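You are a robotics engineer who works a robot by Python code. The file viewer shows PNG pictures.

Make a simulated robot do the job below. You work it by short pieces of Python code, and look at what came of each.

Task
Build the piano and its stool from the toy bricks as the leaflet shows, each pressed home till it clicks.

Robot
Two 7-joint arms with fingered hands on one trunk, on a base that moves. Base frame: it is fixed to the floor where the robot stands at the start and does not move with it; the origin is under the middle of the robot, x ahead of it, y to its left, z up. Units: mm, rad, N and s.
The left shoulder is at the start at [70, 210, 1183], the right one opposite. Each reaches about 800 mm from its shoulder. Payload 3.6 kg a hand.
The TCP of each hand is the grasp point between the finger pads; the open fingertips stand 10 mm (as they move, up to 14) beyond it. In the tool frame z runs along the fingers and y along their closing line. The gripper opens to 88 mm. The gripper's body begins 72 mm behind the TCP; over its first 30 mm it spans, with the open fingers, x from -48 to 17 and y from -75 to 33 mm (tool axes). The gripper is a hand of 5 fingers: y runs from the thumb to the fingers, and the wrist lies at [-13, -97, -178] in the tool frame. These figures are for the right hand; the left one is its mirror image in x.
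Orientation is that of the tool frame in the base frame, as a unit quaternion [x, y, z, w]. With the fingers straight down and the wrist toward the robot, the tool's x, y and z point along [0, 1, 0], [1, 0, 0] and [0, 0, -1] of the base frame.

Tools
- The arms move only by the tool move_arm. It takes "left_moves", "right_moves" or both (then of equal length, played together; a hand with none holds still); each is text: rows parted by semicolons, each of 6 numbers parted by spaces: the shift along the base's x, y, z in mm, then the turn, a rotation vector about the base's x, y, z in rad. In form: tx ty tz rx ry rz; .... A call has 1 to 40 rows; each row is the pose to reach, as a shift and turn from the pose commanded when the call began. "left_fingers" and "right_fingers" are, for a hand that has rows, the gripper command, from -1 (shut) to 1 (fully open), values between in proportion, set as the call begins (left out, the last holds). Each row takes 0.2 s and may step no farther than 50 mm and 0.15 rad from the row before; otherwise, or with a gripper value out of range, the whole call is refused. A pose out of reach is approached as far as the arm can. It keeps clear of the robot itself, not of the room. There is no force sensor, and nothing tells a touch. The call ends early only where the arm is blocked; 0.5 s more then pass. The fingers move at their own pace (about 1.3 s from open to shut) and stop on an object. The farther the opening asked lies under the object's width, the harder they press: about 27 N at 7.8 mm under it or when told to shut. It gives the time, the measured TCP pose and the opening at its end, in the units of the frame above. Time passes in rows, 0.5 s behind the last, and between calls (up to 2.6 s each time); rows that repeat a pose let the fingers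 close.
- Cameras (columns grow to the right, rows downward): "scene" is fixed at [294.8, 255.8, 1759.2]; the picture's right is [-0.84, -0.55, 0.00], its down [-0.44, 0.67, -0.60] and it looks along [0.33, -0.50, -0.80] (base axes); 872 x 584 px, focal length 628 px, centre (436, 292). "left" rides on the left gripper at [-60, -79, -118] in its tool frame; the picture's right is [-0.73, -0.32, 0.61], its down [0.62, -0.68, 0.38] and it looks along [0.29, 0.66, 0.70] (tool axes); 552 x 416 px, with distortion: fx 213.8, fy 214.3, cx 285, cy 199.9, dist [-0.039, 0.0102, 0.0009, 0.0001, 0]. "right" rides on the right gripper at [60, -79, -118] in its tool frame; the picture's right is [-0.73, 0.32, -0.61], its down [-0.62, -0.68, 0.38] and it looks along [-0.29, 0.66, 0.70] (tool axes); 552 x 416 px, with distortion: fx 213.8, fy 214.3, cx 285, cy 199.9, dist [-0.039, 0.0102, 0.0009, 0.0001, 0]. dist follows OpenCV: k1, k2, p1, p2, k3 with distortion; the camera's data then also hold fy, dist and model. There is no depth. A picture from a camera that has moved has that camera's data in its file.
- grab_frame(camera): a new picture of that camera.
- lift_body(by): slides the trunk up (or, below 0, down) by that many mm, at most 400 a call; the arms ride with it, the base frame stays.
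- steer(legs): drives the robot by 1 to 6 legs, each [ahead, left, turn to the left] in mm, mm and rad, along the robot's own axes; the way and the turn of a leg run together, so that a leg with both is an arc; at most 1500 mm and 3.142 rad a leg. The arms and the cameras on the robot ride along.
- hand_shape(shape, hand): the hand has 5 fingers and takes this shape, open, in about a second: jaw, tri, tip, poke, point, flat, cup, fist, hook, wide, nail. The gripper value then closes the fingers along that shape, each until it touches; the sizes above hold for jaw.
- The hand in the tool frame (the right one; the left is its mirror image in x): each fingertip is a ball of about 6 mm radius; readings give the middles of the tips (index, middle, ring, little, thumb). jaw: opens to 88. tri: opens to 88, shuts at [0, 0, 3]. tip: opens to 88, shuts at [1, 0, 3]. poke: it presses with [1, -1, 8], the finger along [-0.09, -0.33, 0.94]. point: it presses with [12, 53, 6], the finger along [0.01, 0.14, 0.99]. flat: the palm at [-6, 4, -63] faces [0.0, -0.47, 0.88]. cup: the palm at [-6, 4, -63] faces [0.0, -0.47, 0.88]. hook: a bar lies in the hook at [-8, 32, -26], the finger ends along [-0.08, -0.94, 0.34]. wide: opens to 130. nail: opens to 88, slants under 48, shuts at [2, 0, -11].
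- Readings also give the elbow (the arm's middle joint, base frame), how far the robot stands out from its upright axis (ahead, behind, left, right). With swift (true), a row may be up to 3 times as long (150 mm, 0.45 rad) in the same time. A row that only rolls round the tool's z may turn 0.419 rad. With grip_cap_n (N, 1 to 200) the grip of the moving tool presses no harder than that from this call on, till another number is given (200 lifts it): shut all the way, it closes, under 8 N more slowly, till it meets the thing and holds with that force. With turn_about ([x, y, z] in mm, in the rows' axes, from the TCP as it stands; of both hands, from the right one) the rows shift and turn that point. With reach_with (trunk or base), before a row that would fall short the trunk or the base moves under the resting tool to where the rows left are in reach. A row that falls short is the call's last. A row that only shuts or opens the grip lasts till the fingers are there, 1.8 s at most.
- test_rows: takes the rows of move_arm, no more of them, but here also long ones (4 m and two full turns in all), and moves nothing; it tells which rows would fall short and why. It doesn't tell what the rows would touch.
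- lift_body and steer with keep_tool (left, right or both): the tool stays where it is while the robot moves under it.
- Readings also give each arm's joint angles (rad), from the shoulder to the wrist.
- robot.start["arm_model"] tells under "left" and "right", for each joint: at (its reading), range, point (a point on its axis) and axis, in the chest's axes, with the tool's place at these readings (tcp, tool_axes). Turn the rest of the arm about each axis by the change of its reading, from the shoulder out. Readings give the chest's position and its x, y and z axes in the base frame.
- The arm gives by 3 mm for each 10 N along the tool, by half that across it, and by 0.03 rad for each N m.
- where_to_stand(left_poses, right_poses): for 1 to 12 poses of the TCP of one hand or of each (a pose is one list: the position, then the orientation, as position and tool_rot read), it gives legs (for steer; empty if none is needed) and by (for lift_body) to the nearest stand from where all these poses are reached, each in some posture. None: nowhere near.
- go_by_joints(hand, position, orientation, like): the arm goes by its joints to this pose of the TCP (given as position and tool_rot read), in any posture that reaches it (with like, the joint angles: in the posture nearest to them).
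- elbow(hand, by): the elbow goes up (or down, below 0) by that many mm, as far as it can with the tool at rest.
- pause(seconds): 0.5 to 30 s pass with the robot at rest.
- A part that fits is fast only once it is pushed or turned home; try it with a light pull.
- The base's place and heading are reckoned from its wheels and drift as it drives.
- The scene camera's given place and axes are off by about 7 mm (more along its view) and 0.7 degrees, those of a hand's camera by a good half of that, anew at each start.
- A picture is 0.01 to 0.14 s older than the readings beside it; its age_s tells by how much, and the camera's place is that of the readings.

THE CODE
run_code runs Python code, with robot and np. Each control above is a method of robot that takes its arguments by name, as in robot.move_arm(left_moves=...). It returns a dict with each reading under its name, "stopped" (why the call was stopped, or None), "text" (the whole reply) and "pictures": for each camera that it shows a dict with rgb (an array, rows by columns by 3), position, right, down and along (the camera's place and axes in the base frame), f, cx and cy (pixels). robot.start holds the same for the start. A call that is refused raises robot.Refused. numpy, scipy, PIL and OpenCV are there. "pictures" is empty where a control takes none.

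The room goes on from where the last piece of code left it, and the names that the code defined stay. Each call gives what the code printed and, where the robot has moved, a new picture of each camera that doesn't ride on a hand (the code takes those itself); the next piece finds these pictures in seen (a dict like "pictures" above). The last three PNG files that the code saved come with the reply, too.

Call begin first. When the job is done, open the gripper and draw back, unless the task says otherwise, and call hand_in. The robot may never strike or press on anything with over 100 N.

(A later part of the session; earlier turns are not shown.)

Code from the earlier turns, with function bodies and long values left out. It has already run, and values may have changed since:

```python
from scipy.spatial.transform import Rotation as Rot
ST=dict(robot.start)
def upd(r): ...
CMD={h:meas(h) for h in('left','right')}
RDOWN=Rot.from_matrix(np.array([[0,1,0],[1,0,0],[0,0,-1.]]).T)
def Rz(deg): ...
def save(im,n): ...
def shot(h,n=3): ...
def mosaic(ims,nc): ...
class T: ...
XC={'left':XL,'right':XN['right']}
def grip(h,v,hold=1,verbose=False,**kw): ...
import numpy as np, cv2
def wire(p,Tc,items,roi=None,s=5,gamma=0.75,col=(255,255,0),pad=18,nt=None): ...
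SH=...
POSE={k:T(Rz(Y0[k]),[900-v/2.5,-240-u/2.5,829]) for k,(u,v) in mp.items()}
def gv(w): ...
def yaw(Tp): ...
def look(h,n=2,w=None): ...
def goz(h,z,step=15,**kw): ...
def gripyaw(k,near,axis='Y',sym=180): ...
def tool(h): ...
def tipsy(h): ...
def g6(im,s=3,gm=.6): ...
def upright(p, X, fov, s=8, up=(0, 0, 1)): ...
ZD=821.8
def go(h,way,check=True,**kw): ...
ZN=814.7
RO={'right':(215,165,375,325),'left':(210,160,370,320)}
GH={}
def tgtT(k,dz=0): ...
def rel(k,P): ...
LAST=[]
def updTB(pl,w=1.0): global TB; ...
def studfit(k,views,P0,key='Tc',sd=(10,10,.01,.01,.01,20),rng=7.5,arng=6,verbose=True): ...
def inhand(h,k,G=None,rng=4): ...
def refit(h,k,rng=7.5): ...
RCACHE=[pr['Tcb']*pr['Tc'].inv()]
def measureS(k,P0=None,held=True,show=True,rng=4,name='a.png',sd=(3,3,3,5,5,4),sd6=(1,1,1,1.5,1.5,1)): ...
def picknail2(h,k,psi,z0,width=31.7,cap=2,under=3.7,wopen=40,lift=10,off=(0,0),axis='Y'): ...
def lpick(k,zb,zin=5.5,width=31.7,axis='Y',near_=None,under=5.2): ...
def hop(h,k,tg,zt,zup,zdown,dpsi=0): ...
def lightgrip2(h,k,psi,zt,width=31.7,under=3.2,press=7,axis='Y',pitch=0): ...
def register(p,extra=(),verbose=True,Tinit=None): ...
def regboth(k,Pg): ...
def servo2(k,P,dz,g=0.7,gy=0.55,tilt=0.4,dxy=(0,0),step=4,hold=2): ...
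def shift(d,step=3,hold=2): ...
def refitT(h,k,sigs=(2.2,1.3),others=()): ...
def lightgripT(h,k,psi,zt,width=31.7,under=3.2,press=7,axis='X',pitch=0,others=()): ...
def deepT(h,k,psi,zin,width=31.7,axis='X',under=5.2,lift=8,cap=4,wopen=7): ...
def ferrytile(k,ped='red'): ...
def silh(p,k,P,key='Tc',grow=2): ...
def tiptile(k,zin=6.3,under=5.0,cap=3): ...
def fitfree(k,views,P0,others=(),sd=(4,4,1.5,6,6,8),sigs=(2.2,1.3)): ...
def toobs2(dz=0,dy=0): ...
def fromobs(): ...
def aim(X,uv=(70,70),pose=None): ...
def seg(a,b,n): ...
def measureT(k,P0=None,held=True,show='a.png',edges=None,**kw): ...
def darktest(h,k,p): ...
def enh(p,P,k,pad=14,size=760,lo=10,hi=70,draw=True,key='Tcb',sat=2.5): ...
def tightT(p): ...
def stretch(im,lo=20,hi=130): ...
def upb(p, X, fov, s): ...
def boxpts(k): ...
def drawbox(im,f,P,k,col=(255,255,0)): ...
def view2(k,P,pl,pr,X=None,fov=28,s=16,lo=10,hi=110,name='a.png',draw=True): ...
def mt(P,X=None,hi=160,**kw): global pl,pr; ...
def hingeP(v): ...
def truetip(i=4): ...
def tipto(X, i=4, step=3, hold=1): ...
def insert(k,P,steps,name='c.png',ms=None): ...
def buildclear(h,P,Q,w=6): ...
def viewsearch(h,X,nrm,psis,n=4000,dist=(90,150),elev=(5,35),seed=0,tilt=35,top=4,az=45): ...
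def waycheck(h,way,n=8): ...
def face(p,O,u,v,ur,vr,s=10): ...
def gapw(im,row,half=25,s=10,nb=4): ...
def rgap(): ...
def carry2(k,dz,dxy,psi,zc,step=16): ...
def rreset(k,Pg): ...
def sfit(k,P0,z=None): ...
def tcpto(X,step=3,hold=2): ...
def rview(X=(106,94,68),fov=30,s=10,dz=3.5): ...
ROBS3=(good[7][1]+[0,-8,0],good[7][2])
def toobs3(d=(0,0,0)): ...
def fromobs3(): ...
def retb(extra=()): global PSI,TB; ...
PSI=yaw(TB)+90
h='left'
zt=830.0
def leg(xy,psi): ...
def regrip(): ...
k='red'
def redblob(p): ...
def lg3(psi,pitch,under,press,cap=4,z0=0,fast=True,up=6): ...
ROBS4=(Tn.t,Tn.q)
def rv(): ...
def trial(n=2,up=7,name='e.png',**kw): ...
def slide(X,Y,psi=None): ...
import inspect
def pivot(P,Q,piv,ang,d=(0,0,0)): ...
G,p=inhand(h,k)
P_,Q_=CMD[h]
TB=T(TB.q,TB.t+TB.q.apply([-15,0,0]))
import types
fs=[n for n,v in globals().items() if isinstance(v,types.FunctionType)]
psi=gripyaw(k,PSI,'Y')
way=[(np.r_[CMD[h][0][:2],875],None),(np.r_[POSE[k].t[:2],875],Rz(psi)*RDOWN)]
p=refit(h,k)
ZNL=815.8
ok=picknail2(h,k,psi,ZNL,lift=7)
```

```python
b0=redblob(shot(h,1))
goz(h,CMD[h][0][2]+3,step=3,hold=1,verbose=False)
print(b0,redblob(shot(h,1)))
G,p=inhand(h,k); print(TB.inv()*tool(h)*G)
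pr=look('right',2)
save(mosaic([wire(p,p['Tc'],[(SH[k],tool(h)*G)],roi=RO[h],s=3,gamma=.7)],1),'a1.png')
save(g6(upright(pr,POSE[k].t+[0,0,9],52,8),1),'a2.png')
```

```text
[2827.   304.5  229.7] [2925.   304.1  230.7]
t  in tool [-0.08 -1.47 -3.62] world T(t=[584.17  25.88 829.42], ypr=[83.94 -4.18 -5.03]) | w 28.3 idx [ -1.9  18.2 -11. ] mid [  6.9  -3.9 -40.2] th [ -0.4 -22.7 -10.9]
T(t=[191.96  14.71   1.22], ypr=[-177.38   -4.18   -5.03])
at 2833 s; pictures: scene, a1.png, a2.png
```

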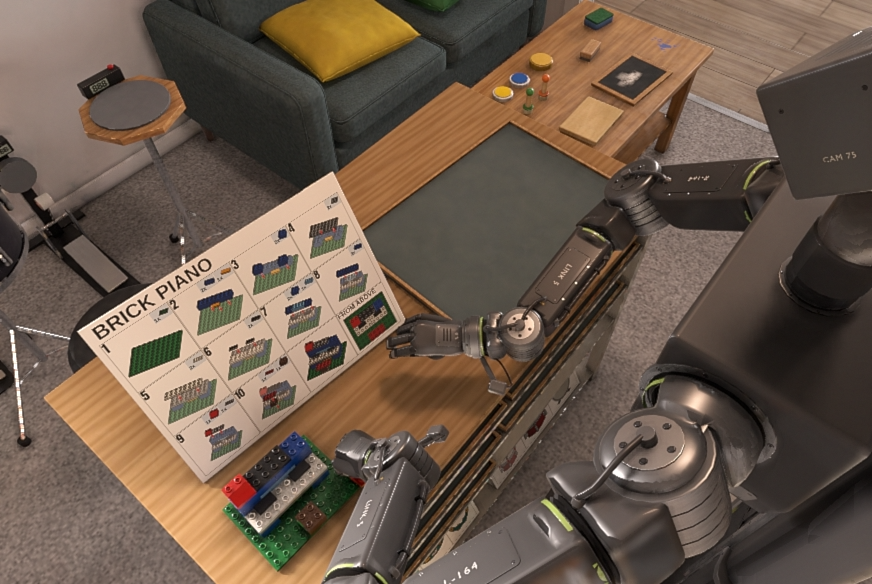

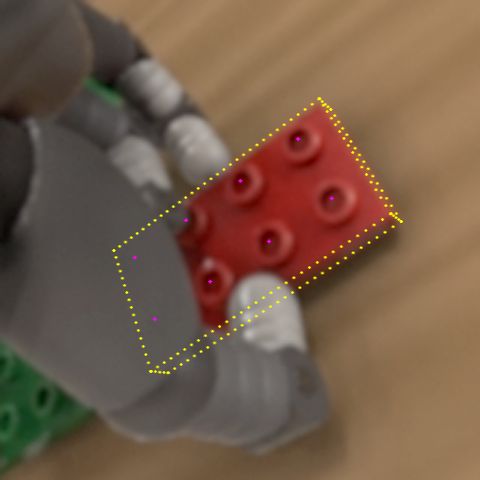

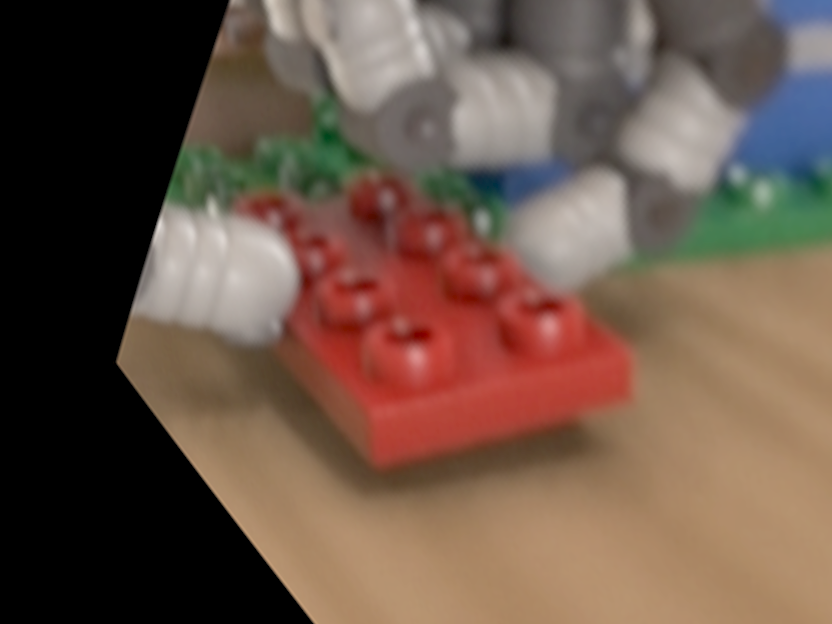

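```python
GH[h]=G
P_,Q_=CMD[h]; piv=(tool(h)*G).t+[0,0,3]
way=[pivot(P_,Q_,piv,5,(0,0,4.5)),pivot(P_,Q_,piv,5,(-15,-3.5,4.5))]
go(h,way,step=5,astep=0.05,hold=1,verbose=False)
G,p=inhand(h,k); Pn=TB.inv()*tool(h)*G; print(Pn)
ims=[g6(upright(look('right',1),TB(np.array([177,11,4.])),52,6),1)]
if abs(G.t[2]-GH[h].t[2])<2.5:
    shift([0,0,0.0-Pn.t[2]],step=2,hold=1)
    G,p=inhand(h,k,G); Pn=TB.inv()*tool(h)*G; print(Pn); POSE[k]=tool(h)*G
    grip(h,gv(41),hold=3); goz(h,CMD[h][0][2]+25,step=6,verbose=False)
    ims.append(g6(upright(look('right',1),TB(np.array([177,11,4.])),52,6),1))
    p=look(h); POSE[k]=studfit(k,[p],POSE[k],sd=(4,4,2,4,4,4),rng=4); print(TB.inv()*POSE[k])
save(mosaic(ims,2),'a3.png'); save(wire(p,p['Tc'],[(SH[k],POSE[k])],s=3,gamma=.7,pad=60),'a4.png')
```

```text
t  in tool [-0.05 -1.66 -3.04] world T(t=[582.83  41.6  833.36], ypr=[83.07 -7.78 -4.42]) | w 28.3 idx [ -1.9  18.2 -11. ] mid [  6.9  -3.9 -40.2] th [ -0.4 -22.7 -10.9]
T(t=[176.62  11.01   5.16], ypr=[-178.25   -7.78   -4.42])
t  in tool [-0.08 -1.9  -3.55] world T(t=[582.58  41.55 828.7 ], ypr=[83.51 -9.51 -5.11]) | w 28.3 idx [ -1.9  18.2 -11. ] mid [  6.9  -3.9 -40.2] th [ -0.4 -22.7 -10.9]
T(t=[176.71  10.78   0.5 ], ypr=[-177.81   -9.51   -5.11])
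red studs [6] score [np.float32(0.43)] px 0.09 d [-0.1   0.39 -0.24  3.84 -0.47 -0.35]
T(t=[176.78  10.42   0.21], ypr=[-178.14  -10.     -1.22])
at 2839 s; pictures: scene, a3.png, a4.png
```

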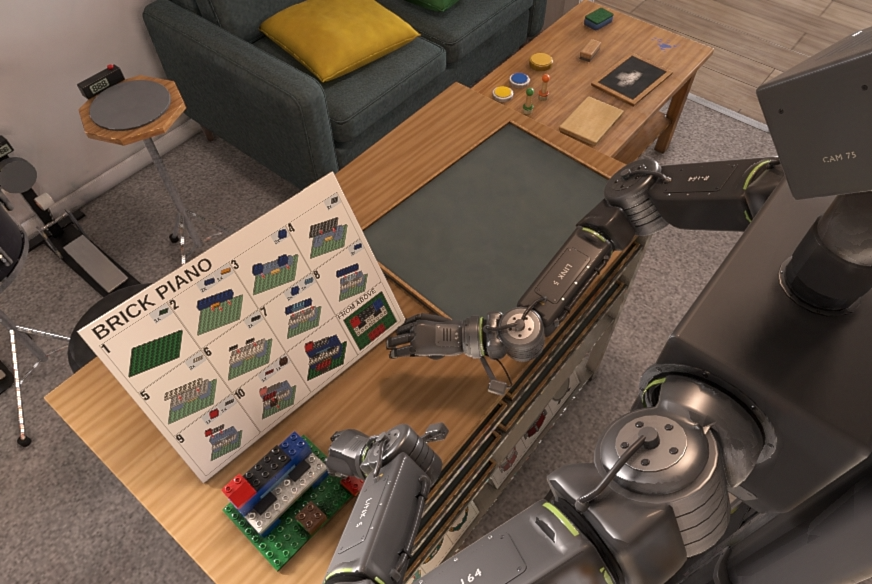

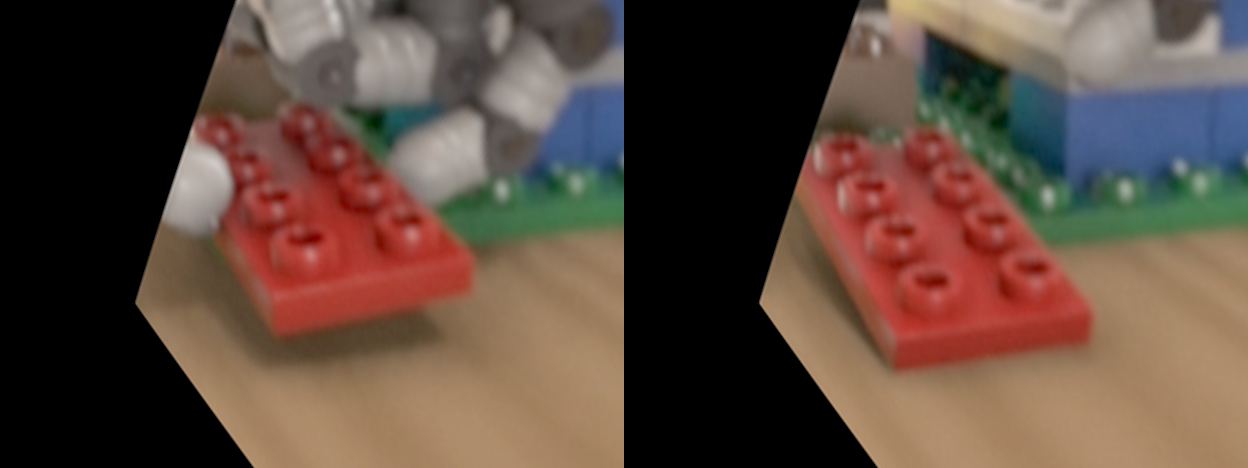

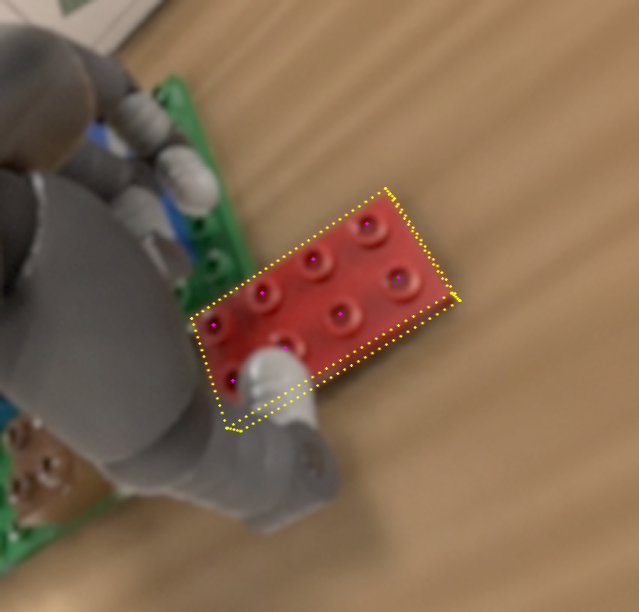

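```python
def rampQ():
    psi=gripyaw(k,PSI,'Y'); Q=Rz(psi)*RDOWN
    ax=Rz(psi).apply([1,0,0]); return Rot.from_rotvec(ax*np.radians(10.3))*Q
Q=rampQ(); print((TB.q.inv()*Q).apply([0,0,-1]), (TB.q.inv()*POSE[k].q).apply([0,0,1]))
go(h,[(CMD[h][0]+[0,0,25],None),(POSE[k].t+Q.apply([0,0,-50]),Q)],step=15,verbose=False)
upd(robot.hand_shape(shape='tri',hand=h))
grip(h,gv(44),hold=4,grip_cap_n=200); print(tipsy(h))
print(waycheck(h,[(POSE[k].t+Q.apply([0,0,-5.5]),Q)]))
go(h,[(POSE[k].t+Q.apply([0,0,-26]),Q)],step=10,hold=2,verbose=False)
p=look(h); POSE[k]=studfit(k,[p],POSE[k],sd=(4,4,1,1,1,4),rng=4); print(TB.inv()*POSE[k])
save(wire(p,p['Tc'],[(SH[k],POSE[k])],s=3,gamma=.7,pad=60),'a1.png')
save(g6(upright(look('right',1),TB(np.array([177,11,14.])),52,6),1),'a2.png')
```

```text
[0.18 0.01 0.98] [ 0.17 -0.02  0.98]
w 42.3 idx [-7.3 28.2  3.7] mid [ 7.  27.8  3.1] th [ -0.3 -28.9   3.4]
[87.  1.  3. -2. 85.]
red studs [5] score [np.float32(0.42)] px 0.06 d [ 0.44  0.18 -0.04  0.09 -0.13  0.02]
T(t=[176.34  10.23   0.24], ypr=[-178.12  -10.13   -1.13])
at 2844 s; pictures: scene, a1.png, a2.png
```

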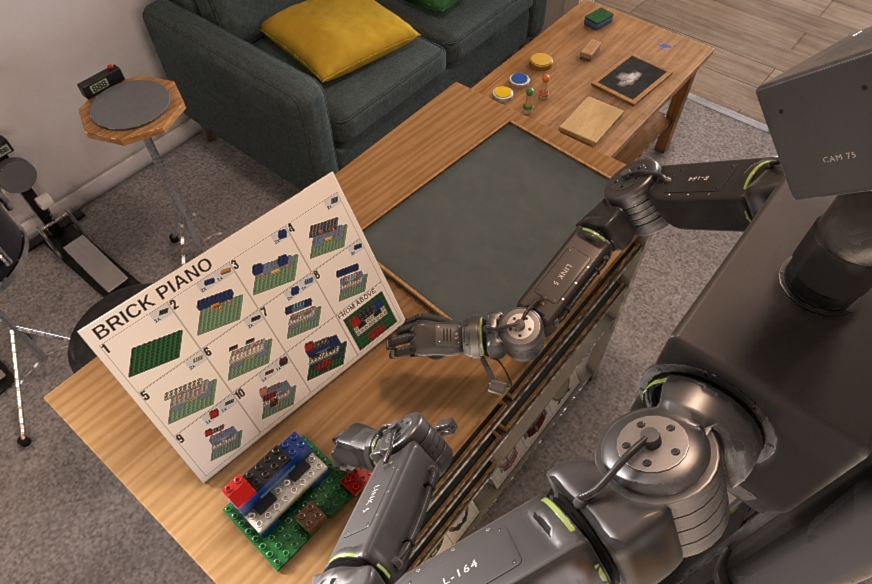

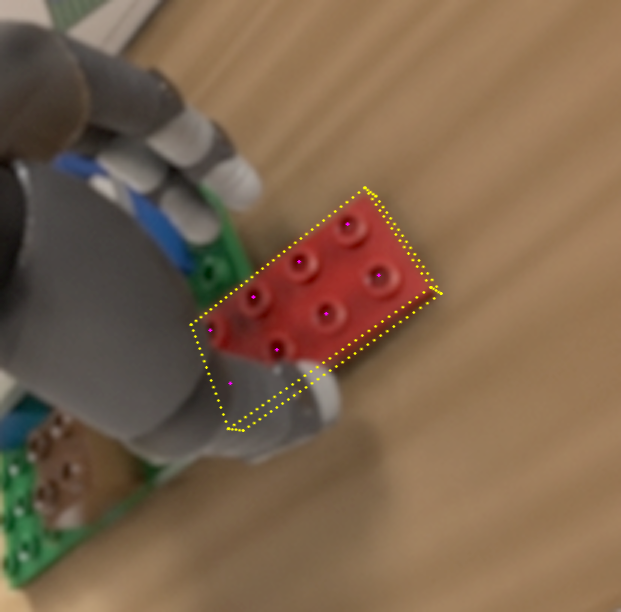

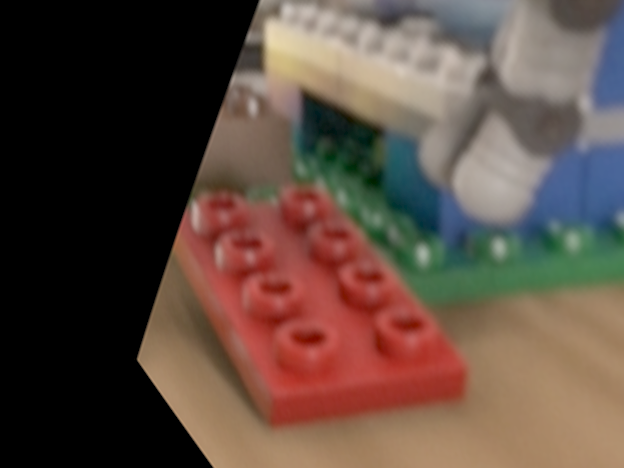

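```python
Q=rampQ(); Pg=POSE[k].t+Q.apply([0,0.4,-5.3])
go(h,[(Pg+Q.apply([0,0,-12]),Q),(Pg,Q)],step=4,hold=1,fingers=gv(41),grip_cap_n=4)
GH[h]=tool(h).inv()*POSE[k]
grip(h,gv(31.7-5.2),hold=4,grip_cap_n=4); print(tipsy(h))
goz(h,CMD[h][0][2]+8,step=3,hold=1,verbose=False); print('expected',GH[h].t)
G,p=inhand(h,k); print(TB.inv()*tool(h)*G)
save(wire(p,p['Tc'],[(SH[k],tool(h)*G)],s=3,gamma=.7,pad=60),'a3.png')
save(g6(upright(look('right',1),TB(np.array([177,11,14.])),52,8),1),'a4.png')
```

```text
left at [581.5  41.5 834.2] err [-0.88  0.49  0.54] rot err [-0.14  0.05 -0.04] w 42.2 t 2845.5
w 29.4 idx [-6.6 19.7  2.4] mid [ 6.9 19.4  2.9] th [ -1.  -20.9   1.9]
expected [ 0.  -0.4  5.3]
t  in tool [-0.5   0.54  5.87] world T(t=[582.98  41.49 835.79], ypr=[ 84.3  -10.57  -1.11]) | w 29.5 idx [-6.6 19.7  2.4] mid [ 6.9 19.4  2.9] th [ -1.  -20.9   1.9]
T(t=[176.7   11.18   7.59], ypr=[-177.02  -10.57   -1.11])
at 2849 s; pictures: scene, a3.png, a4.png
```

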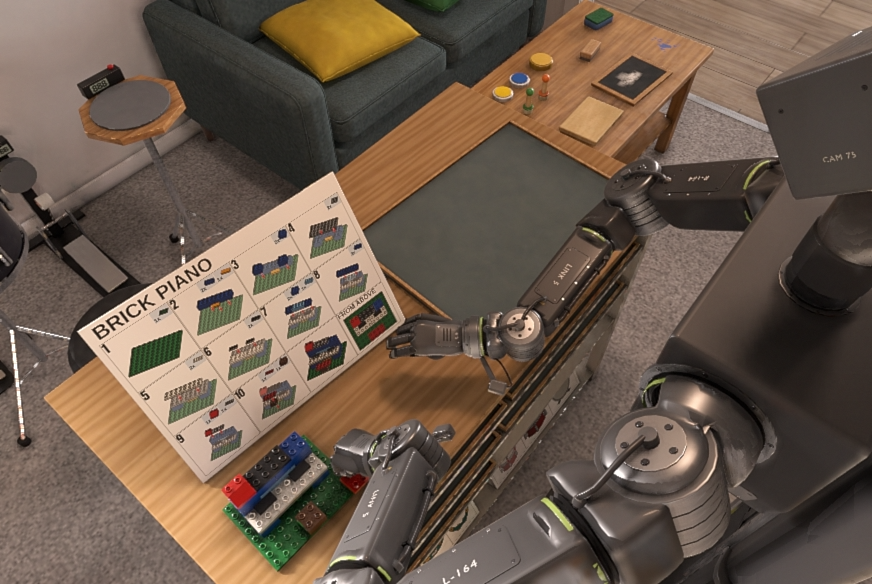

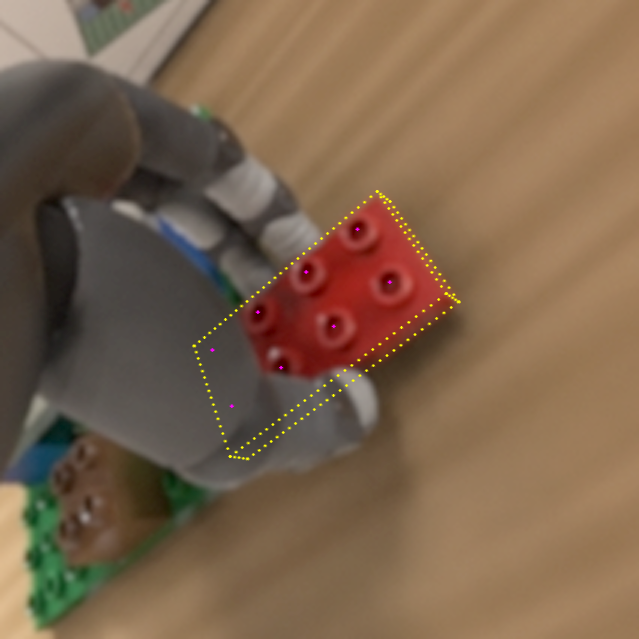

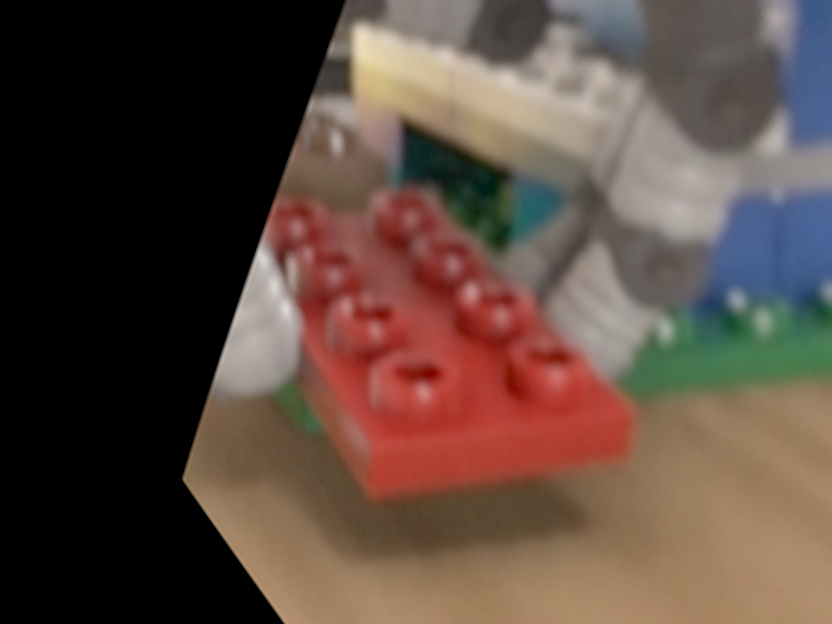

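```python
GH[h]=G
def toolfor(X,Y,Z):
    Pn=TB*T(Rz(180),np.array([X,Y,Z],float))*GH[h].inv(); return Pn.t,Pn.q
way=[toolfor(176,6,22),toolfor(160,2,34),toolfor(80,4,34)]
print(waycheck(h,way))
go(h,way,step=14,astep=0.07,hold=2)
G,p=inhand(h,k); print(TB.inv()*tool(h)*G); GH[h]=G
print(ROBS3,ROBS4,CMD['right'])
print('to ROBS4',waycheck('right',[ROBS4]),'to ROBS3',waycheck('right',[ROBS3]))
save(cv2.resize(p['rgb'],None,fx=2,fy=2,interpolation=cv2.INTER_CUBIC),'a1.png')
```

```text
[92. 12. -4.  8. 93.]
left at [589.7 140.  868.4] err [-0.43  1.23  0.32] rot err [-0.2  -0.03 -0.06] w 29.0 t 2851.3
t  in tool [-1.01 -1.34  4.6 ] world T(t=[588.56 137.99 863.5 ], ypr=[81.52 -1.24  2.61]) | w 29.0 idx [-7.9 20.   3.4] mid [ 6.9 19.4  2.9] th [ -1.  -20.9   1.9]
T(t=[80.47  2.14 35.3 ], ypr=[-179.8    -1.24    2.61])
(array([628.57, -12.37, 907.37]), Rotation.from_matrix(array([[-0.37,  0.52,  0.77],
                            [ 0.87,  0.49,  0.08],
                            [-0.34,  0.7 , -0.63]]))) (array([617.04,  -3.25, 885.08]), Rotation.from_matrix(array([[-0.52,  0.5 ,  0.69],
                            [ 0.79,  0.58,  0.17],
                            [-0.32,  0.64, -0.7 ]]))) (array([ 639.04, -138.25,  885.08]), Rotation.from_matrix(array([[-0.52,  0.5 ,  0.69],
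                            [ 0.79,  0.58,  0.17],
                            [-0.32,  0.64, -0.7 ]])))
to ROBS4 [71. 25. 56. 49. 78.] to ROBS3 [71. 27. 63. 52. 78.]
at 2851 s; pictures: scene, a1.png
```

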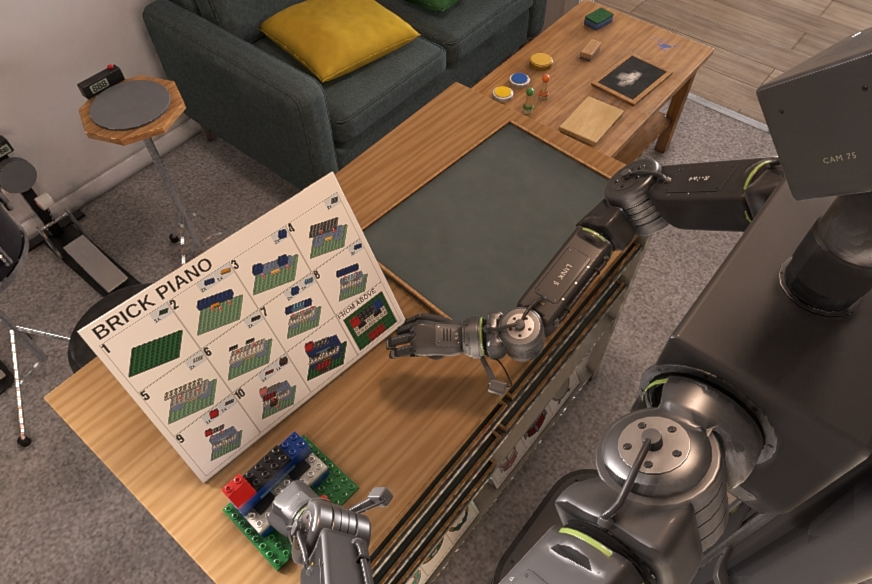

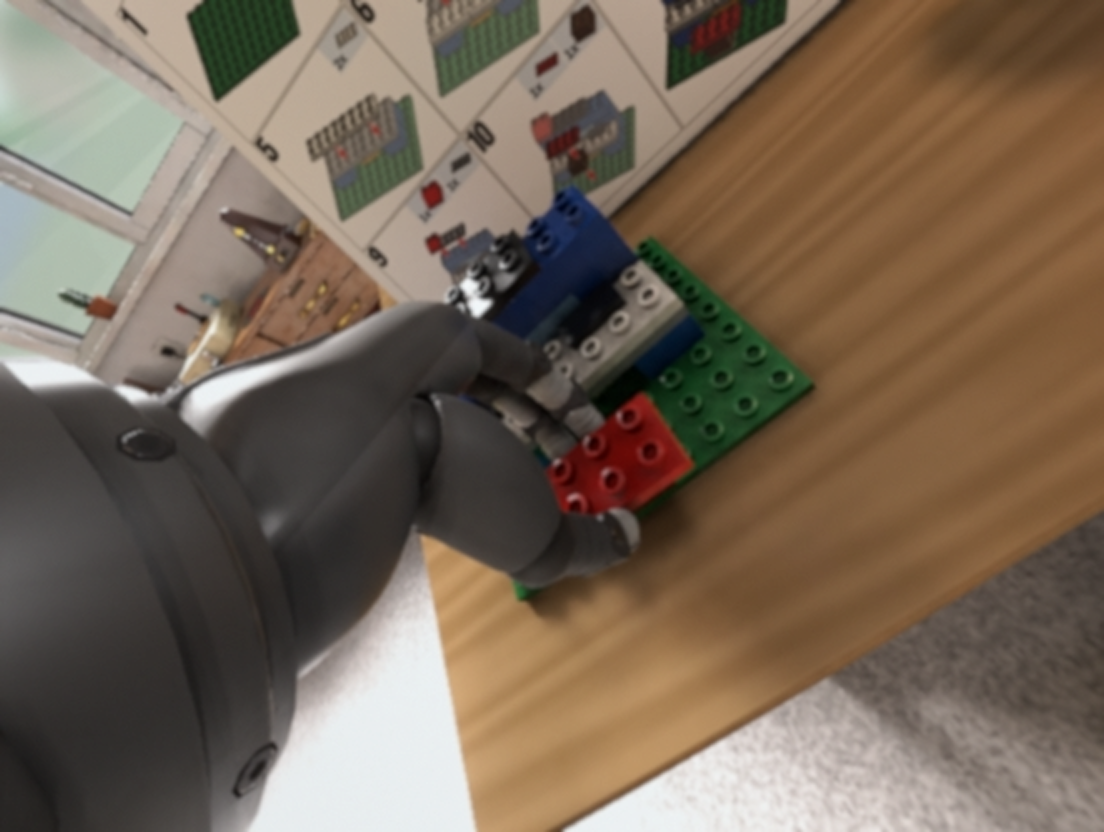

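```python
Pq=(ROBS4[0]+[6,14,0],ROBS4[1]); print(waycheck('right',[Pq])); print(TB.inv()((T(Pq[1],Pq[0])*XC['right']).t))
go('right',[Pq],step=25,hold=2)
RCACHE[:]=[]
retb([(SH[k],TB.inv()*tool(h)*GH[h])])
rreset(k,TB.inv()*tool(h)*GH[h])
P=measureS(k,name='a2.png')
save(rview((80,24,28),45,9,3.5),'a3.png')
```

```text
[71. 25. 41. 49. 65.]
[238.62 -91.85  73.87]
right at [622.1  10.8 886.3] err [-0.94  0.05  1.22] rot err [ 0.13 -0.01 -0.09] w 8.5 t 2853.2
reg [(24, 0, 0), (15, -16, 0), (15, 0, -16)]
[599.06 218.45 828.2 ] -98.3
(0, 0, 0) 9 [ 0.09 -0.25  0.62]
(0, -3, -2) 0 [-0. -3. -2.]
(0, -3, 0) 0 [-0. -3. -0.]
(0, -3, 2) 8 [ 0.54 -0.66  0.74]
(0, 0, -2) 0 [-0.  0. -2.]
(0, 0, 2) 9 [ 0.28 -0.41  0.72]
(0, 3, -2) 0 [-0.  3. -2.]
(0, 3, 0) 8 [-0.34  0.09  0.26]
(0, 3, 2) 0 [-0.  3.  2.]
red studs [  1.09 -14.8   16.71   2.66  -0.6   -0.46] render [  0.43 -13.68  16.04   0.74  -1.91  -1.1 ] studs at that z [  0.52 -13.64  -0.65] n 24 9 cmd-true [ 0.19 -0.   -0.53]
at 2853 s; pictures: scene, a2.png, a3.png
```

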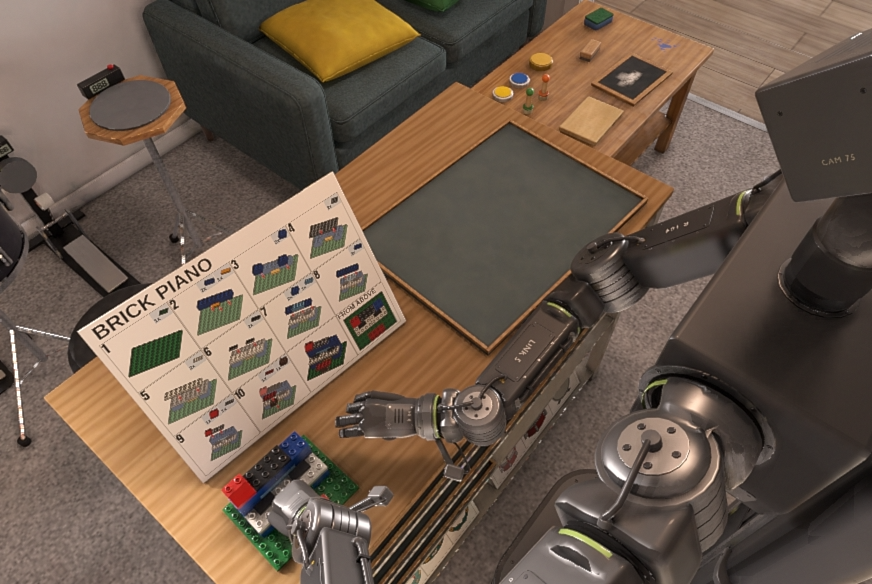

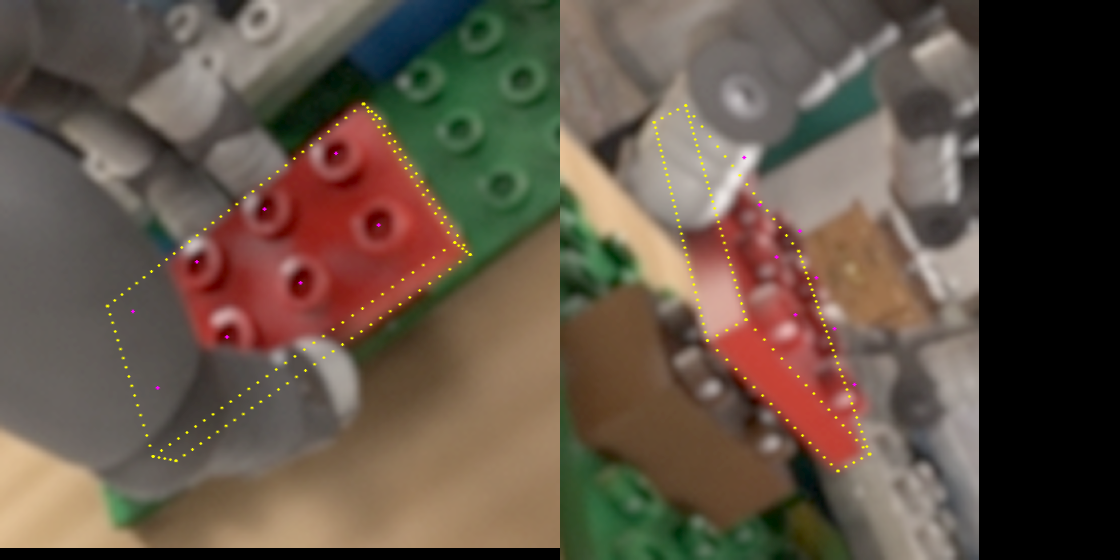

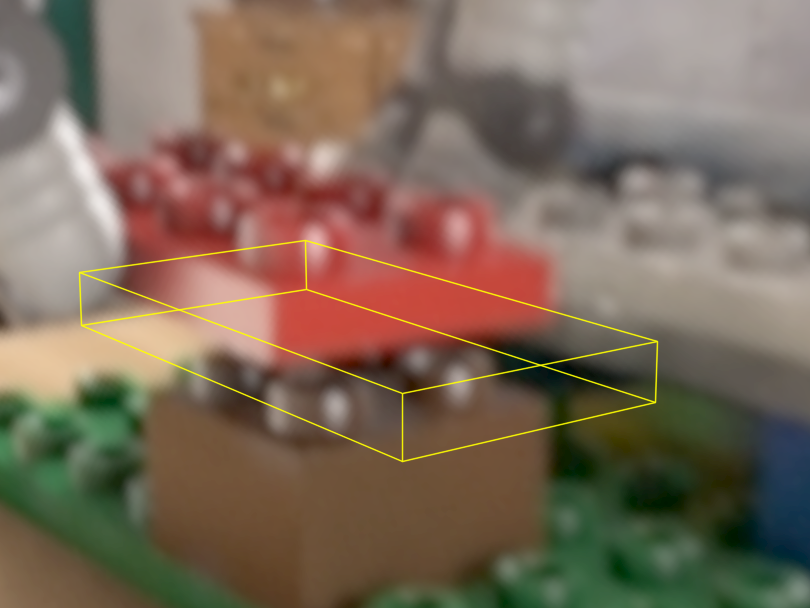

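```python
servo2(k,P,7.0,dxy=(0,-5),g=0.95,tilt=0.7,gy=0.7); P=measureS(k,name='a2.png')
pl=LAST[0]; print('baseplate',(pl['Tc']*pl['Tcb'].inv())(np.array([80,48,32.])), tipsy(h))
save(rview((80,30,30),32,13,7),'a4.png')
im,f=upb(pl,(84,40,32),28,14); save(g6(im,1),'a5.png')
```

```text
red studs [-0.3  -6.24  6.74 -0.4   1.04  0.13] render [-0.24 -6.53  6.93 -0.02  0.18 -0.59] studs at that z [ 0.   -6.32 -0.29] n 24 8 cmd-true [ 0.35  1.1  -0.74]
baseplate [636.07 131.97 859.47] w 29.0 idx [-7.9 20.   3.4] mid [ 6.9 19.4  2.9] th [ -1.  -20.9   1.9]
at 2855 s; pictures: scene, a2.png, a4.png, a5.png
```

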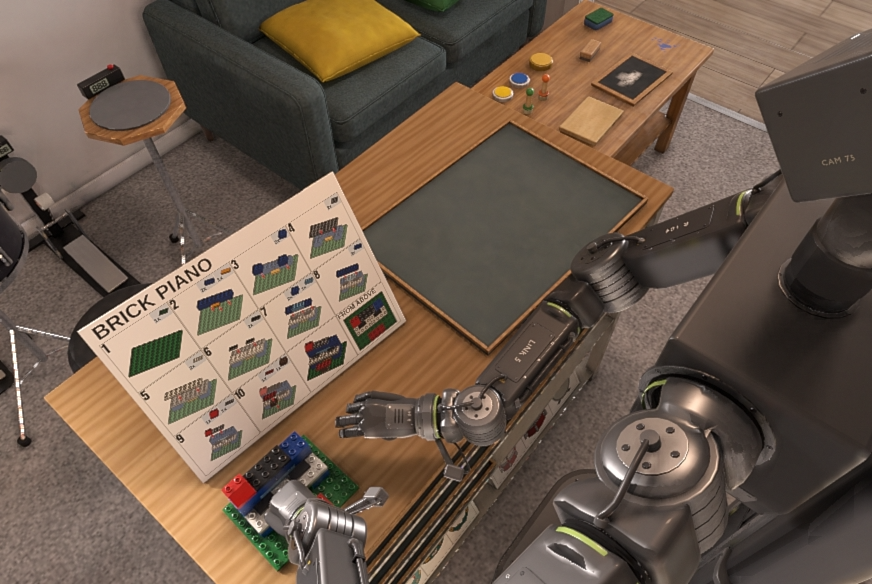

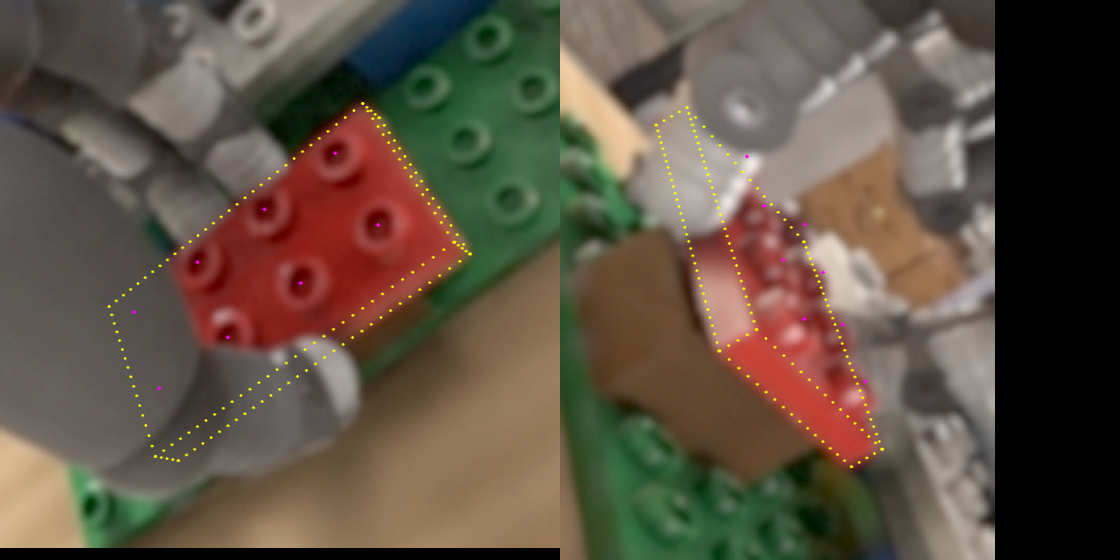

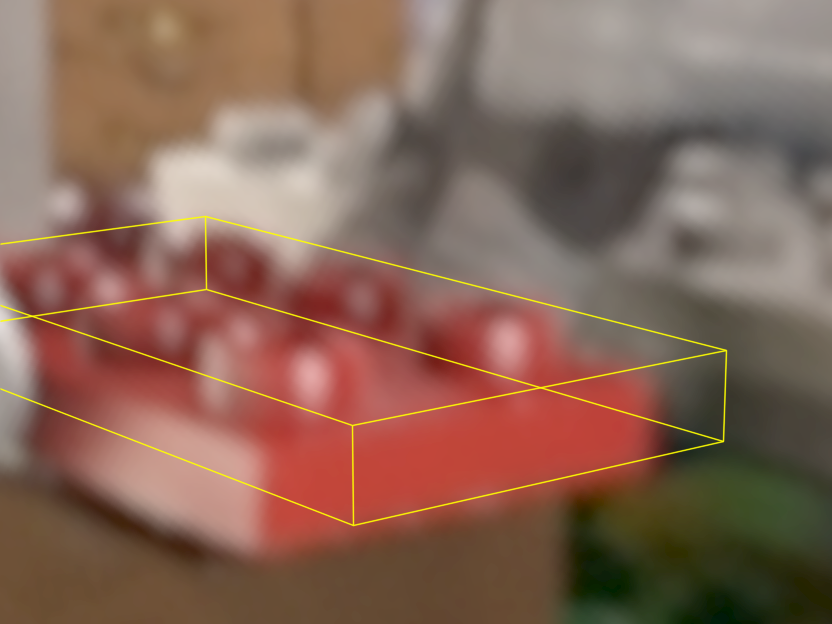

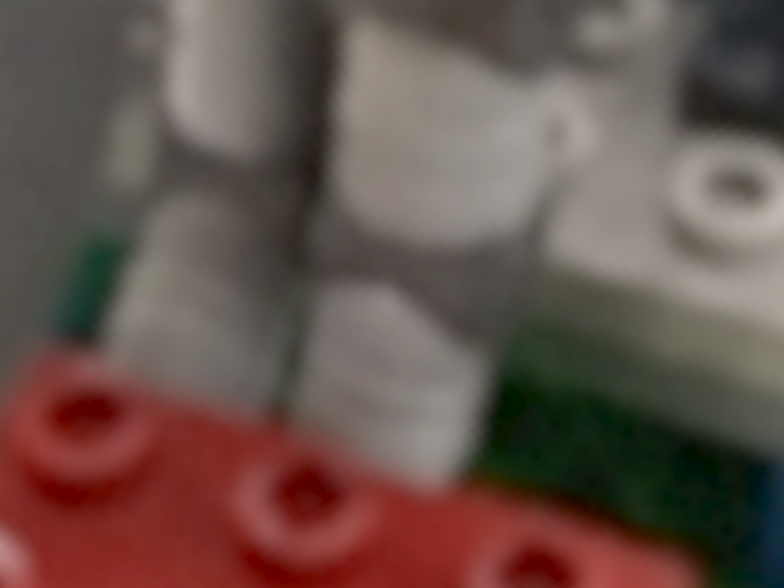

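```python
def bp(): 
    pl=LAST[0]; return (pl['Tc']*pl['Tcb'].inv())(np.array([80,48,32.]))
b0=bp()
for i in range(4):
    e=rel(k,P)
    if e[1]>-0.6: break
    shift([-0.7*e[0],min(2.2,-e[1]),np.clip(5.7-e[2],-1.2,0.5)],step=1.2)
    P=measureS(k,name='a2.png'); d=TB.q.inv().apply(bp()-b0); print('baseplate moved',d,'G',GH[h].t,tipsy(h))
    if abs(d[1])>1.0: break
save(rview((84,20,26),40,10,5.7),'a3.png')
```

```text
red studs [-0.18 -4.28  6.58 -0.94  1.1   0.53] render [-0.48 -4.16  6.42  0.08  0.93  0.04] studs at that z [-0.18 -3.89  0.21] n 22 9 cmd-true [ 0.62  0.84 -1.38]
baseplate moved [ 0.38 -0.26 -0.63] G [-0.49 -0.18  5.4 ] w 29.1 idx [-7.9 20.   3.4] mid [ 6.8 18.   3.2] th [ -1.  -20.9   1.9]
red studs [-0.1  -3.77  6.51 -0.75  1.42  0.58] render [-0.34 -3.64  5.83 -0.57  0.54  0.17] studs at that z [-0.05 -3.37  0.26] n 23 7 cmd-true [ 0.73  2.54 -2.07]
baseplate moved [ 0.38  1.44 -1.39] G [-0.48 -0.16  5.97] w 29.1 idx [-7.9 20.   3.4] mid [ 6.8 18.   3.2] th [ -1.  -20.9   1.9]
at 2857 s; pictures: scene, a2.png, a3.png
```

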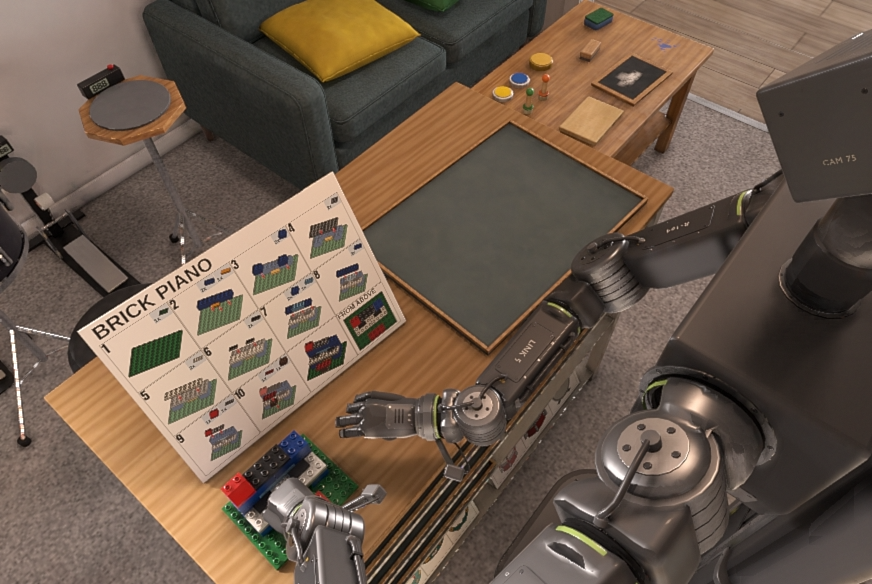

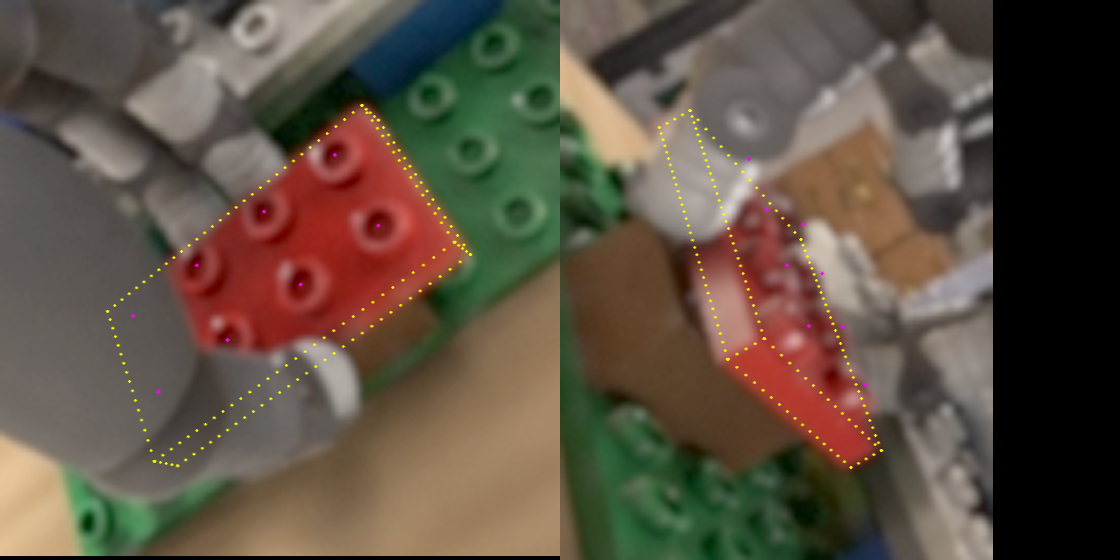

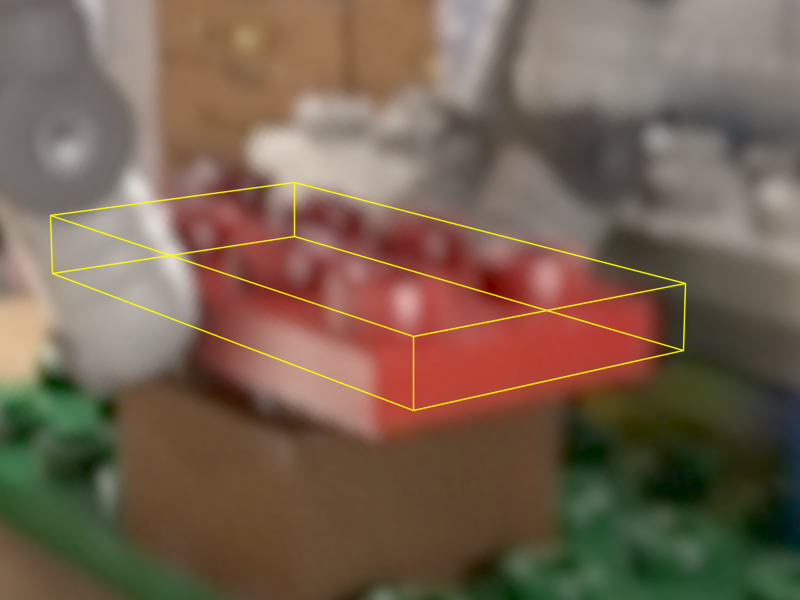

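```python
shift([0,-3.2,2.5],step=1.5)
updTB(LAST[0]); PSI=yaw(TB)+90
shift([7,0,0],step=3)
P=measureS(k,show=False); e=rel(k,P)
shift([0.8*(7-e[0]),0.9*(-6.5-e[1]),6-e[2]],step=1.2)
P=measureS(k,show=False); e=rel(k,P)
shift([0,0.8*(-6.5-e[1]),4.3-e[2]],step=1)
P=measureS(k,name='a2.png'); print(tipsy(h),GH[h].t)
save(rview((84,20,26),40,10,4.4),'a4.png')
```

```text
red studs [ 5.55 -6.68  8.04 -0.78  1.79  0.68] render [ 5.45 -6.59  7.73 -0.22  1.06  0.04] studs at that z [ 5.65 -6.4   0.32] n 24 8 cmd-true [ 1.16 -0.11 -1.13]
red studs [ 7.79 -6.55  6.41 -0.81  1.87  0.74] render [ 7.49 -5.84  5.08  0.17  0.84 -0.21] studs at that z [ 7.71 -5.55  0.17] n 20 7 cmd-true [ 0.13 -0.43 -0.92]
red studs [ 7.49 -6.95  5.27 -0.57 -0.38 -1.36] render [ 7.35 -6.96  5.18 -0.22 -0.59 -1.78] studs at that z [ 7.53 -6.81 -1.57] n 20 8 cmd-true [-0.01 -0.45 -0.64]
w 29.2 idx [-6.8 20.2  2.4] mid [ 6.9 19.7  4. ] th [  0.2 -21.1   1.7] [ 0.06 -0.2   5.15]
at 2861 s; pictures: scene, a2.png, a4.png
```

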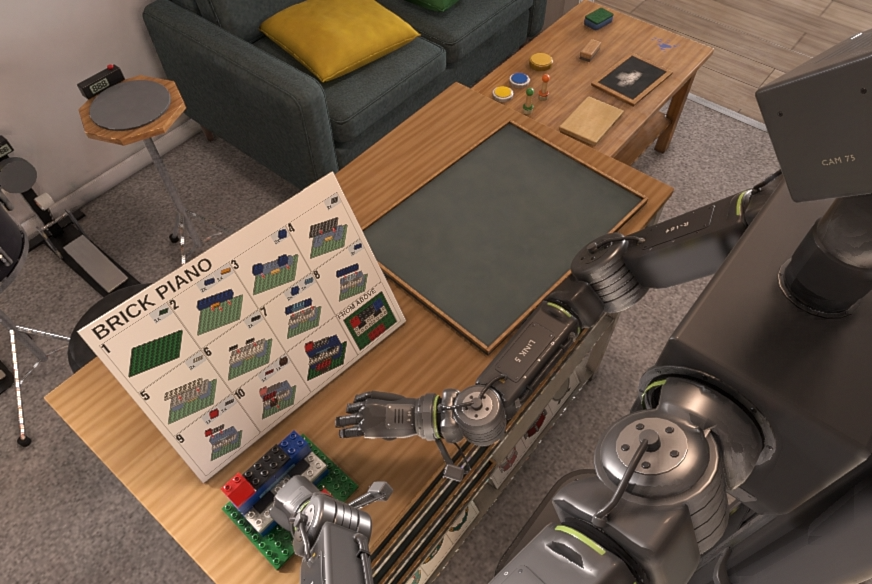

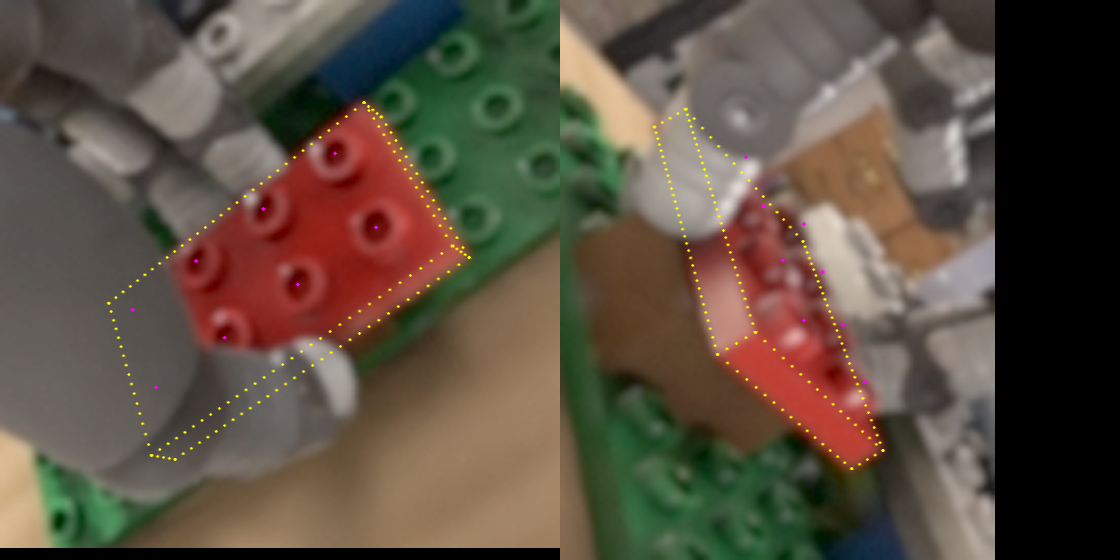

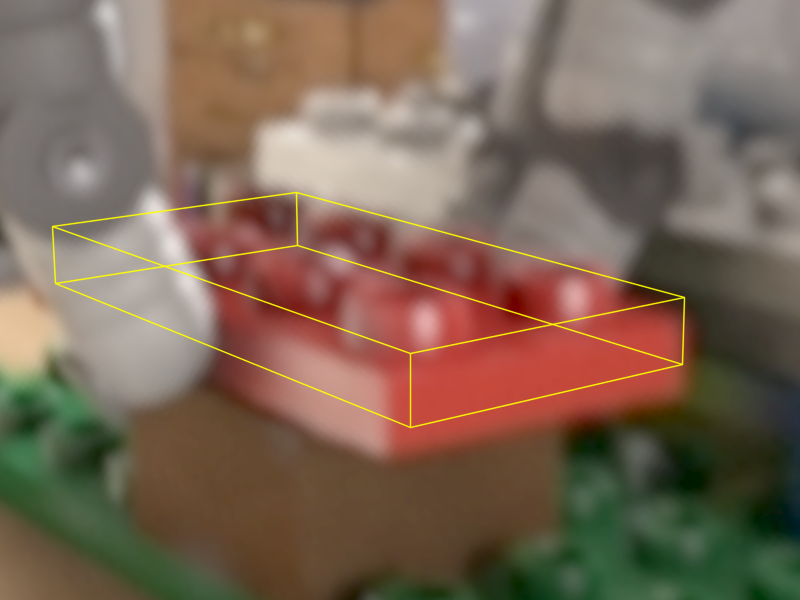

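```python
shift([0,0.3,-0.7],step=1,hold=1)
go(h,[(CMD[h][0]+TB.q.apply([0,-0.4,0]),None)],fingers=gv(36.5),hold=3,verbose=False); print(tipsy(h))
P1=sfit(k,T(P.q,[P.t[0],P.t[1],23.7]))
go(h,[(CMD[h][0]+TB.q.apply([0,0,4]),None),(CMD[h][0]+TB.q.apply([0,0,28]),None)],step=4,hold=1,verbose=False)
retb([(SH[k],P1)])
P1=measureS(k,P1,held=False,name='a2.png'); POSE[k]=TB*P1
save(rview((84,20,26),40,10,4.4),'a3.png')
```

```text
w 35.4 idx [-7.1 22.8  2.9] mid [ 6.5 24.1  3.2] th [  0.2 -24.9   1.9]
red [ 7.23 -7.2   4.6  -0.22 -0.6  -1.04] idx [94.61 29.92 26.46] mid [81.05 31.46 25.75]
reg [(20, 0, 0), (13, 0, 16), (12, 0, -16)]
[602.62 217.12 828.2 ] -98.21
red studs [ 7.25 -7.51  5.27  0.48 -0.47 -0.77] render [ 6.68 -7.01  3.87  1.57 -0.37 -0.79] studs at that z [ 6.86 -6.57 -0.71] n 20 7 cmd-true [ 0.07 -0.06 -1.14]
at 2865 s; pictures: scene, a2.png, a3.png
```

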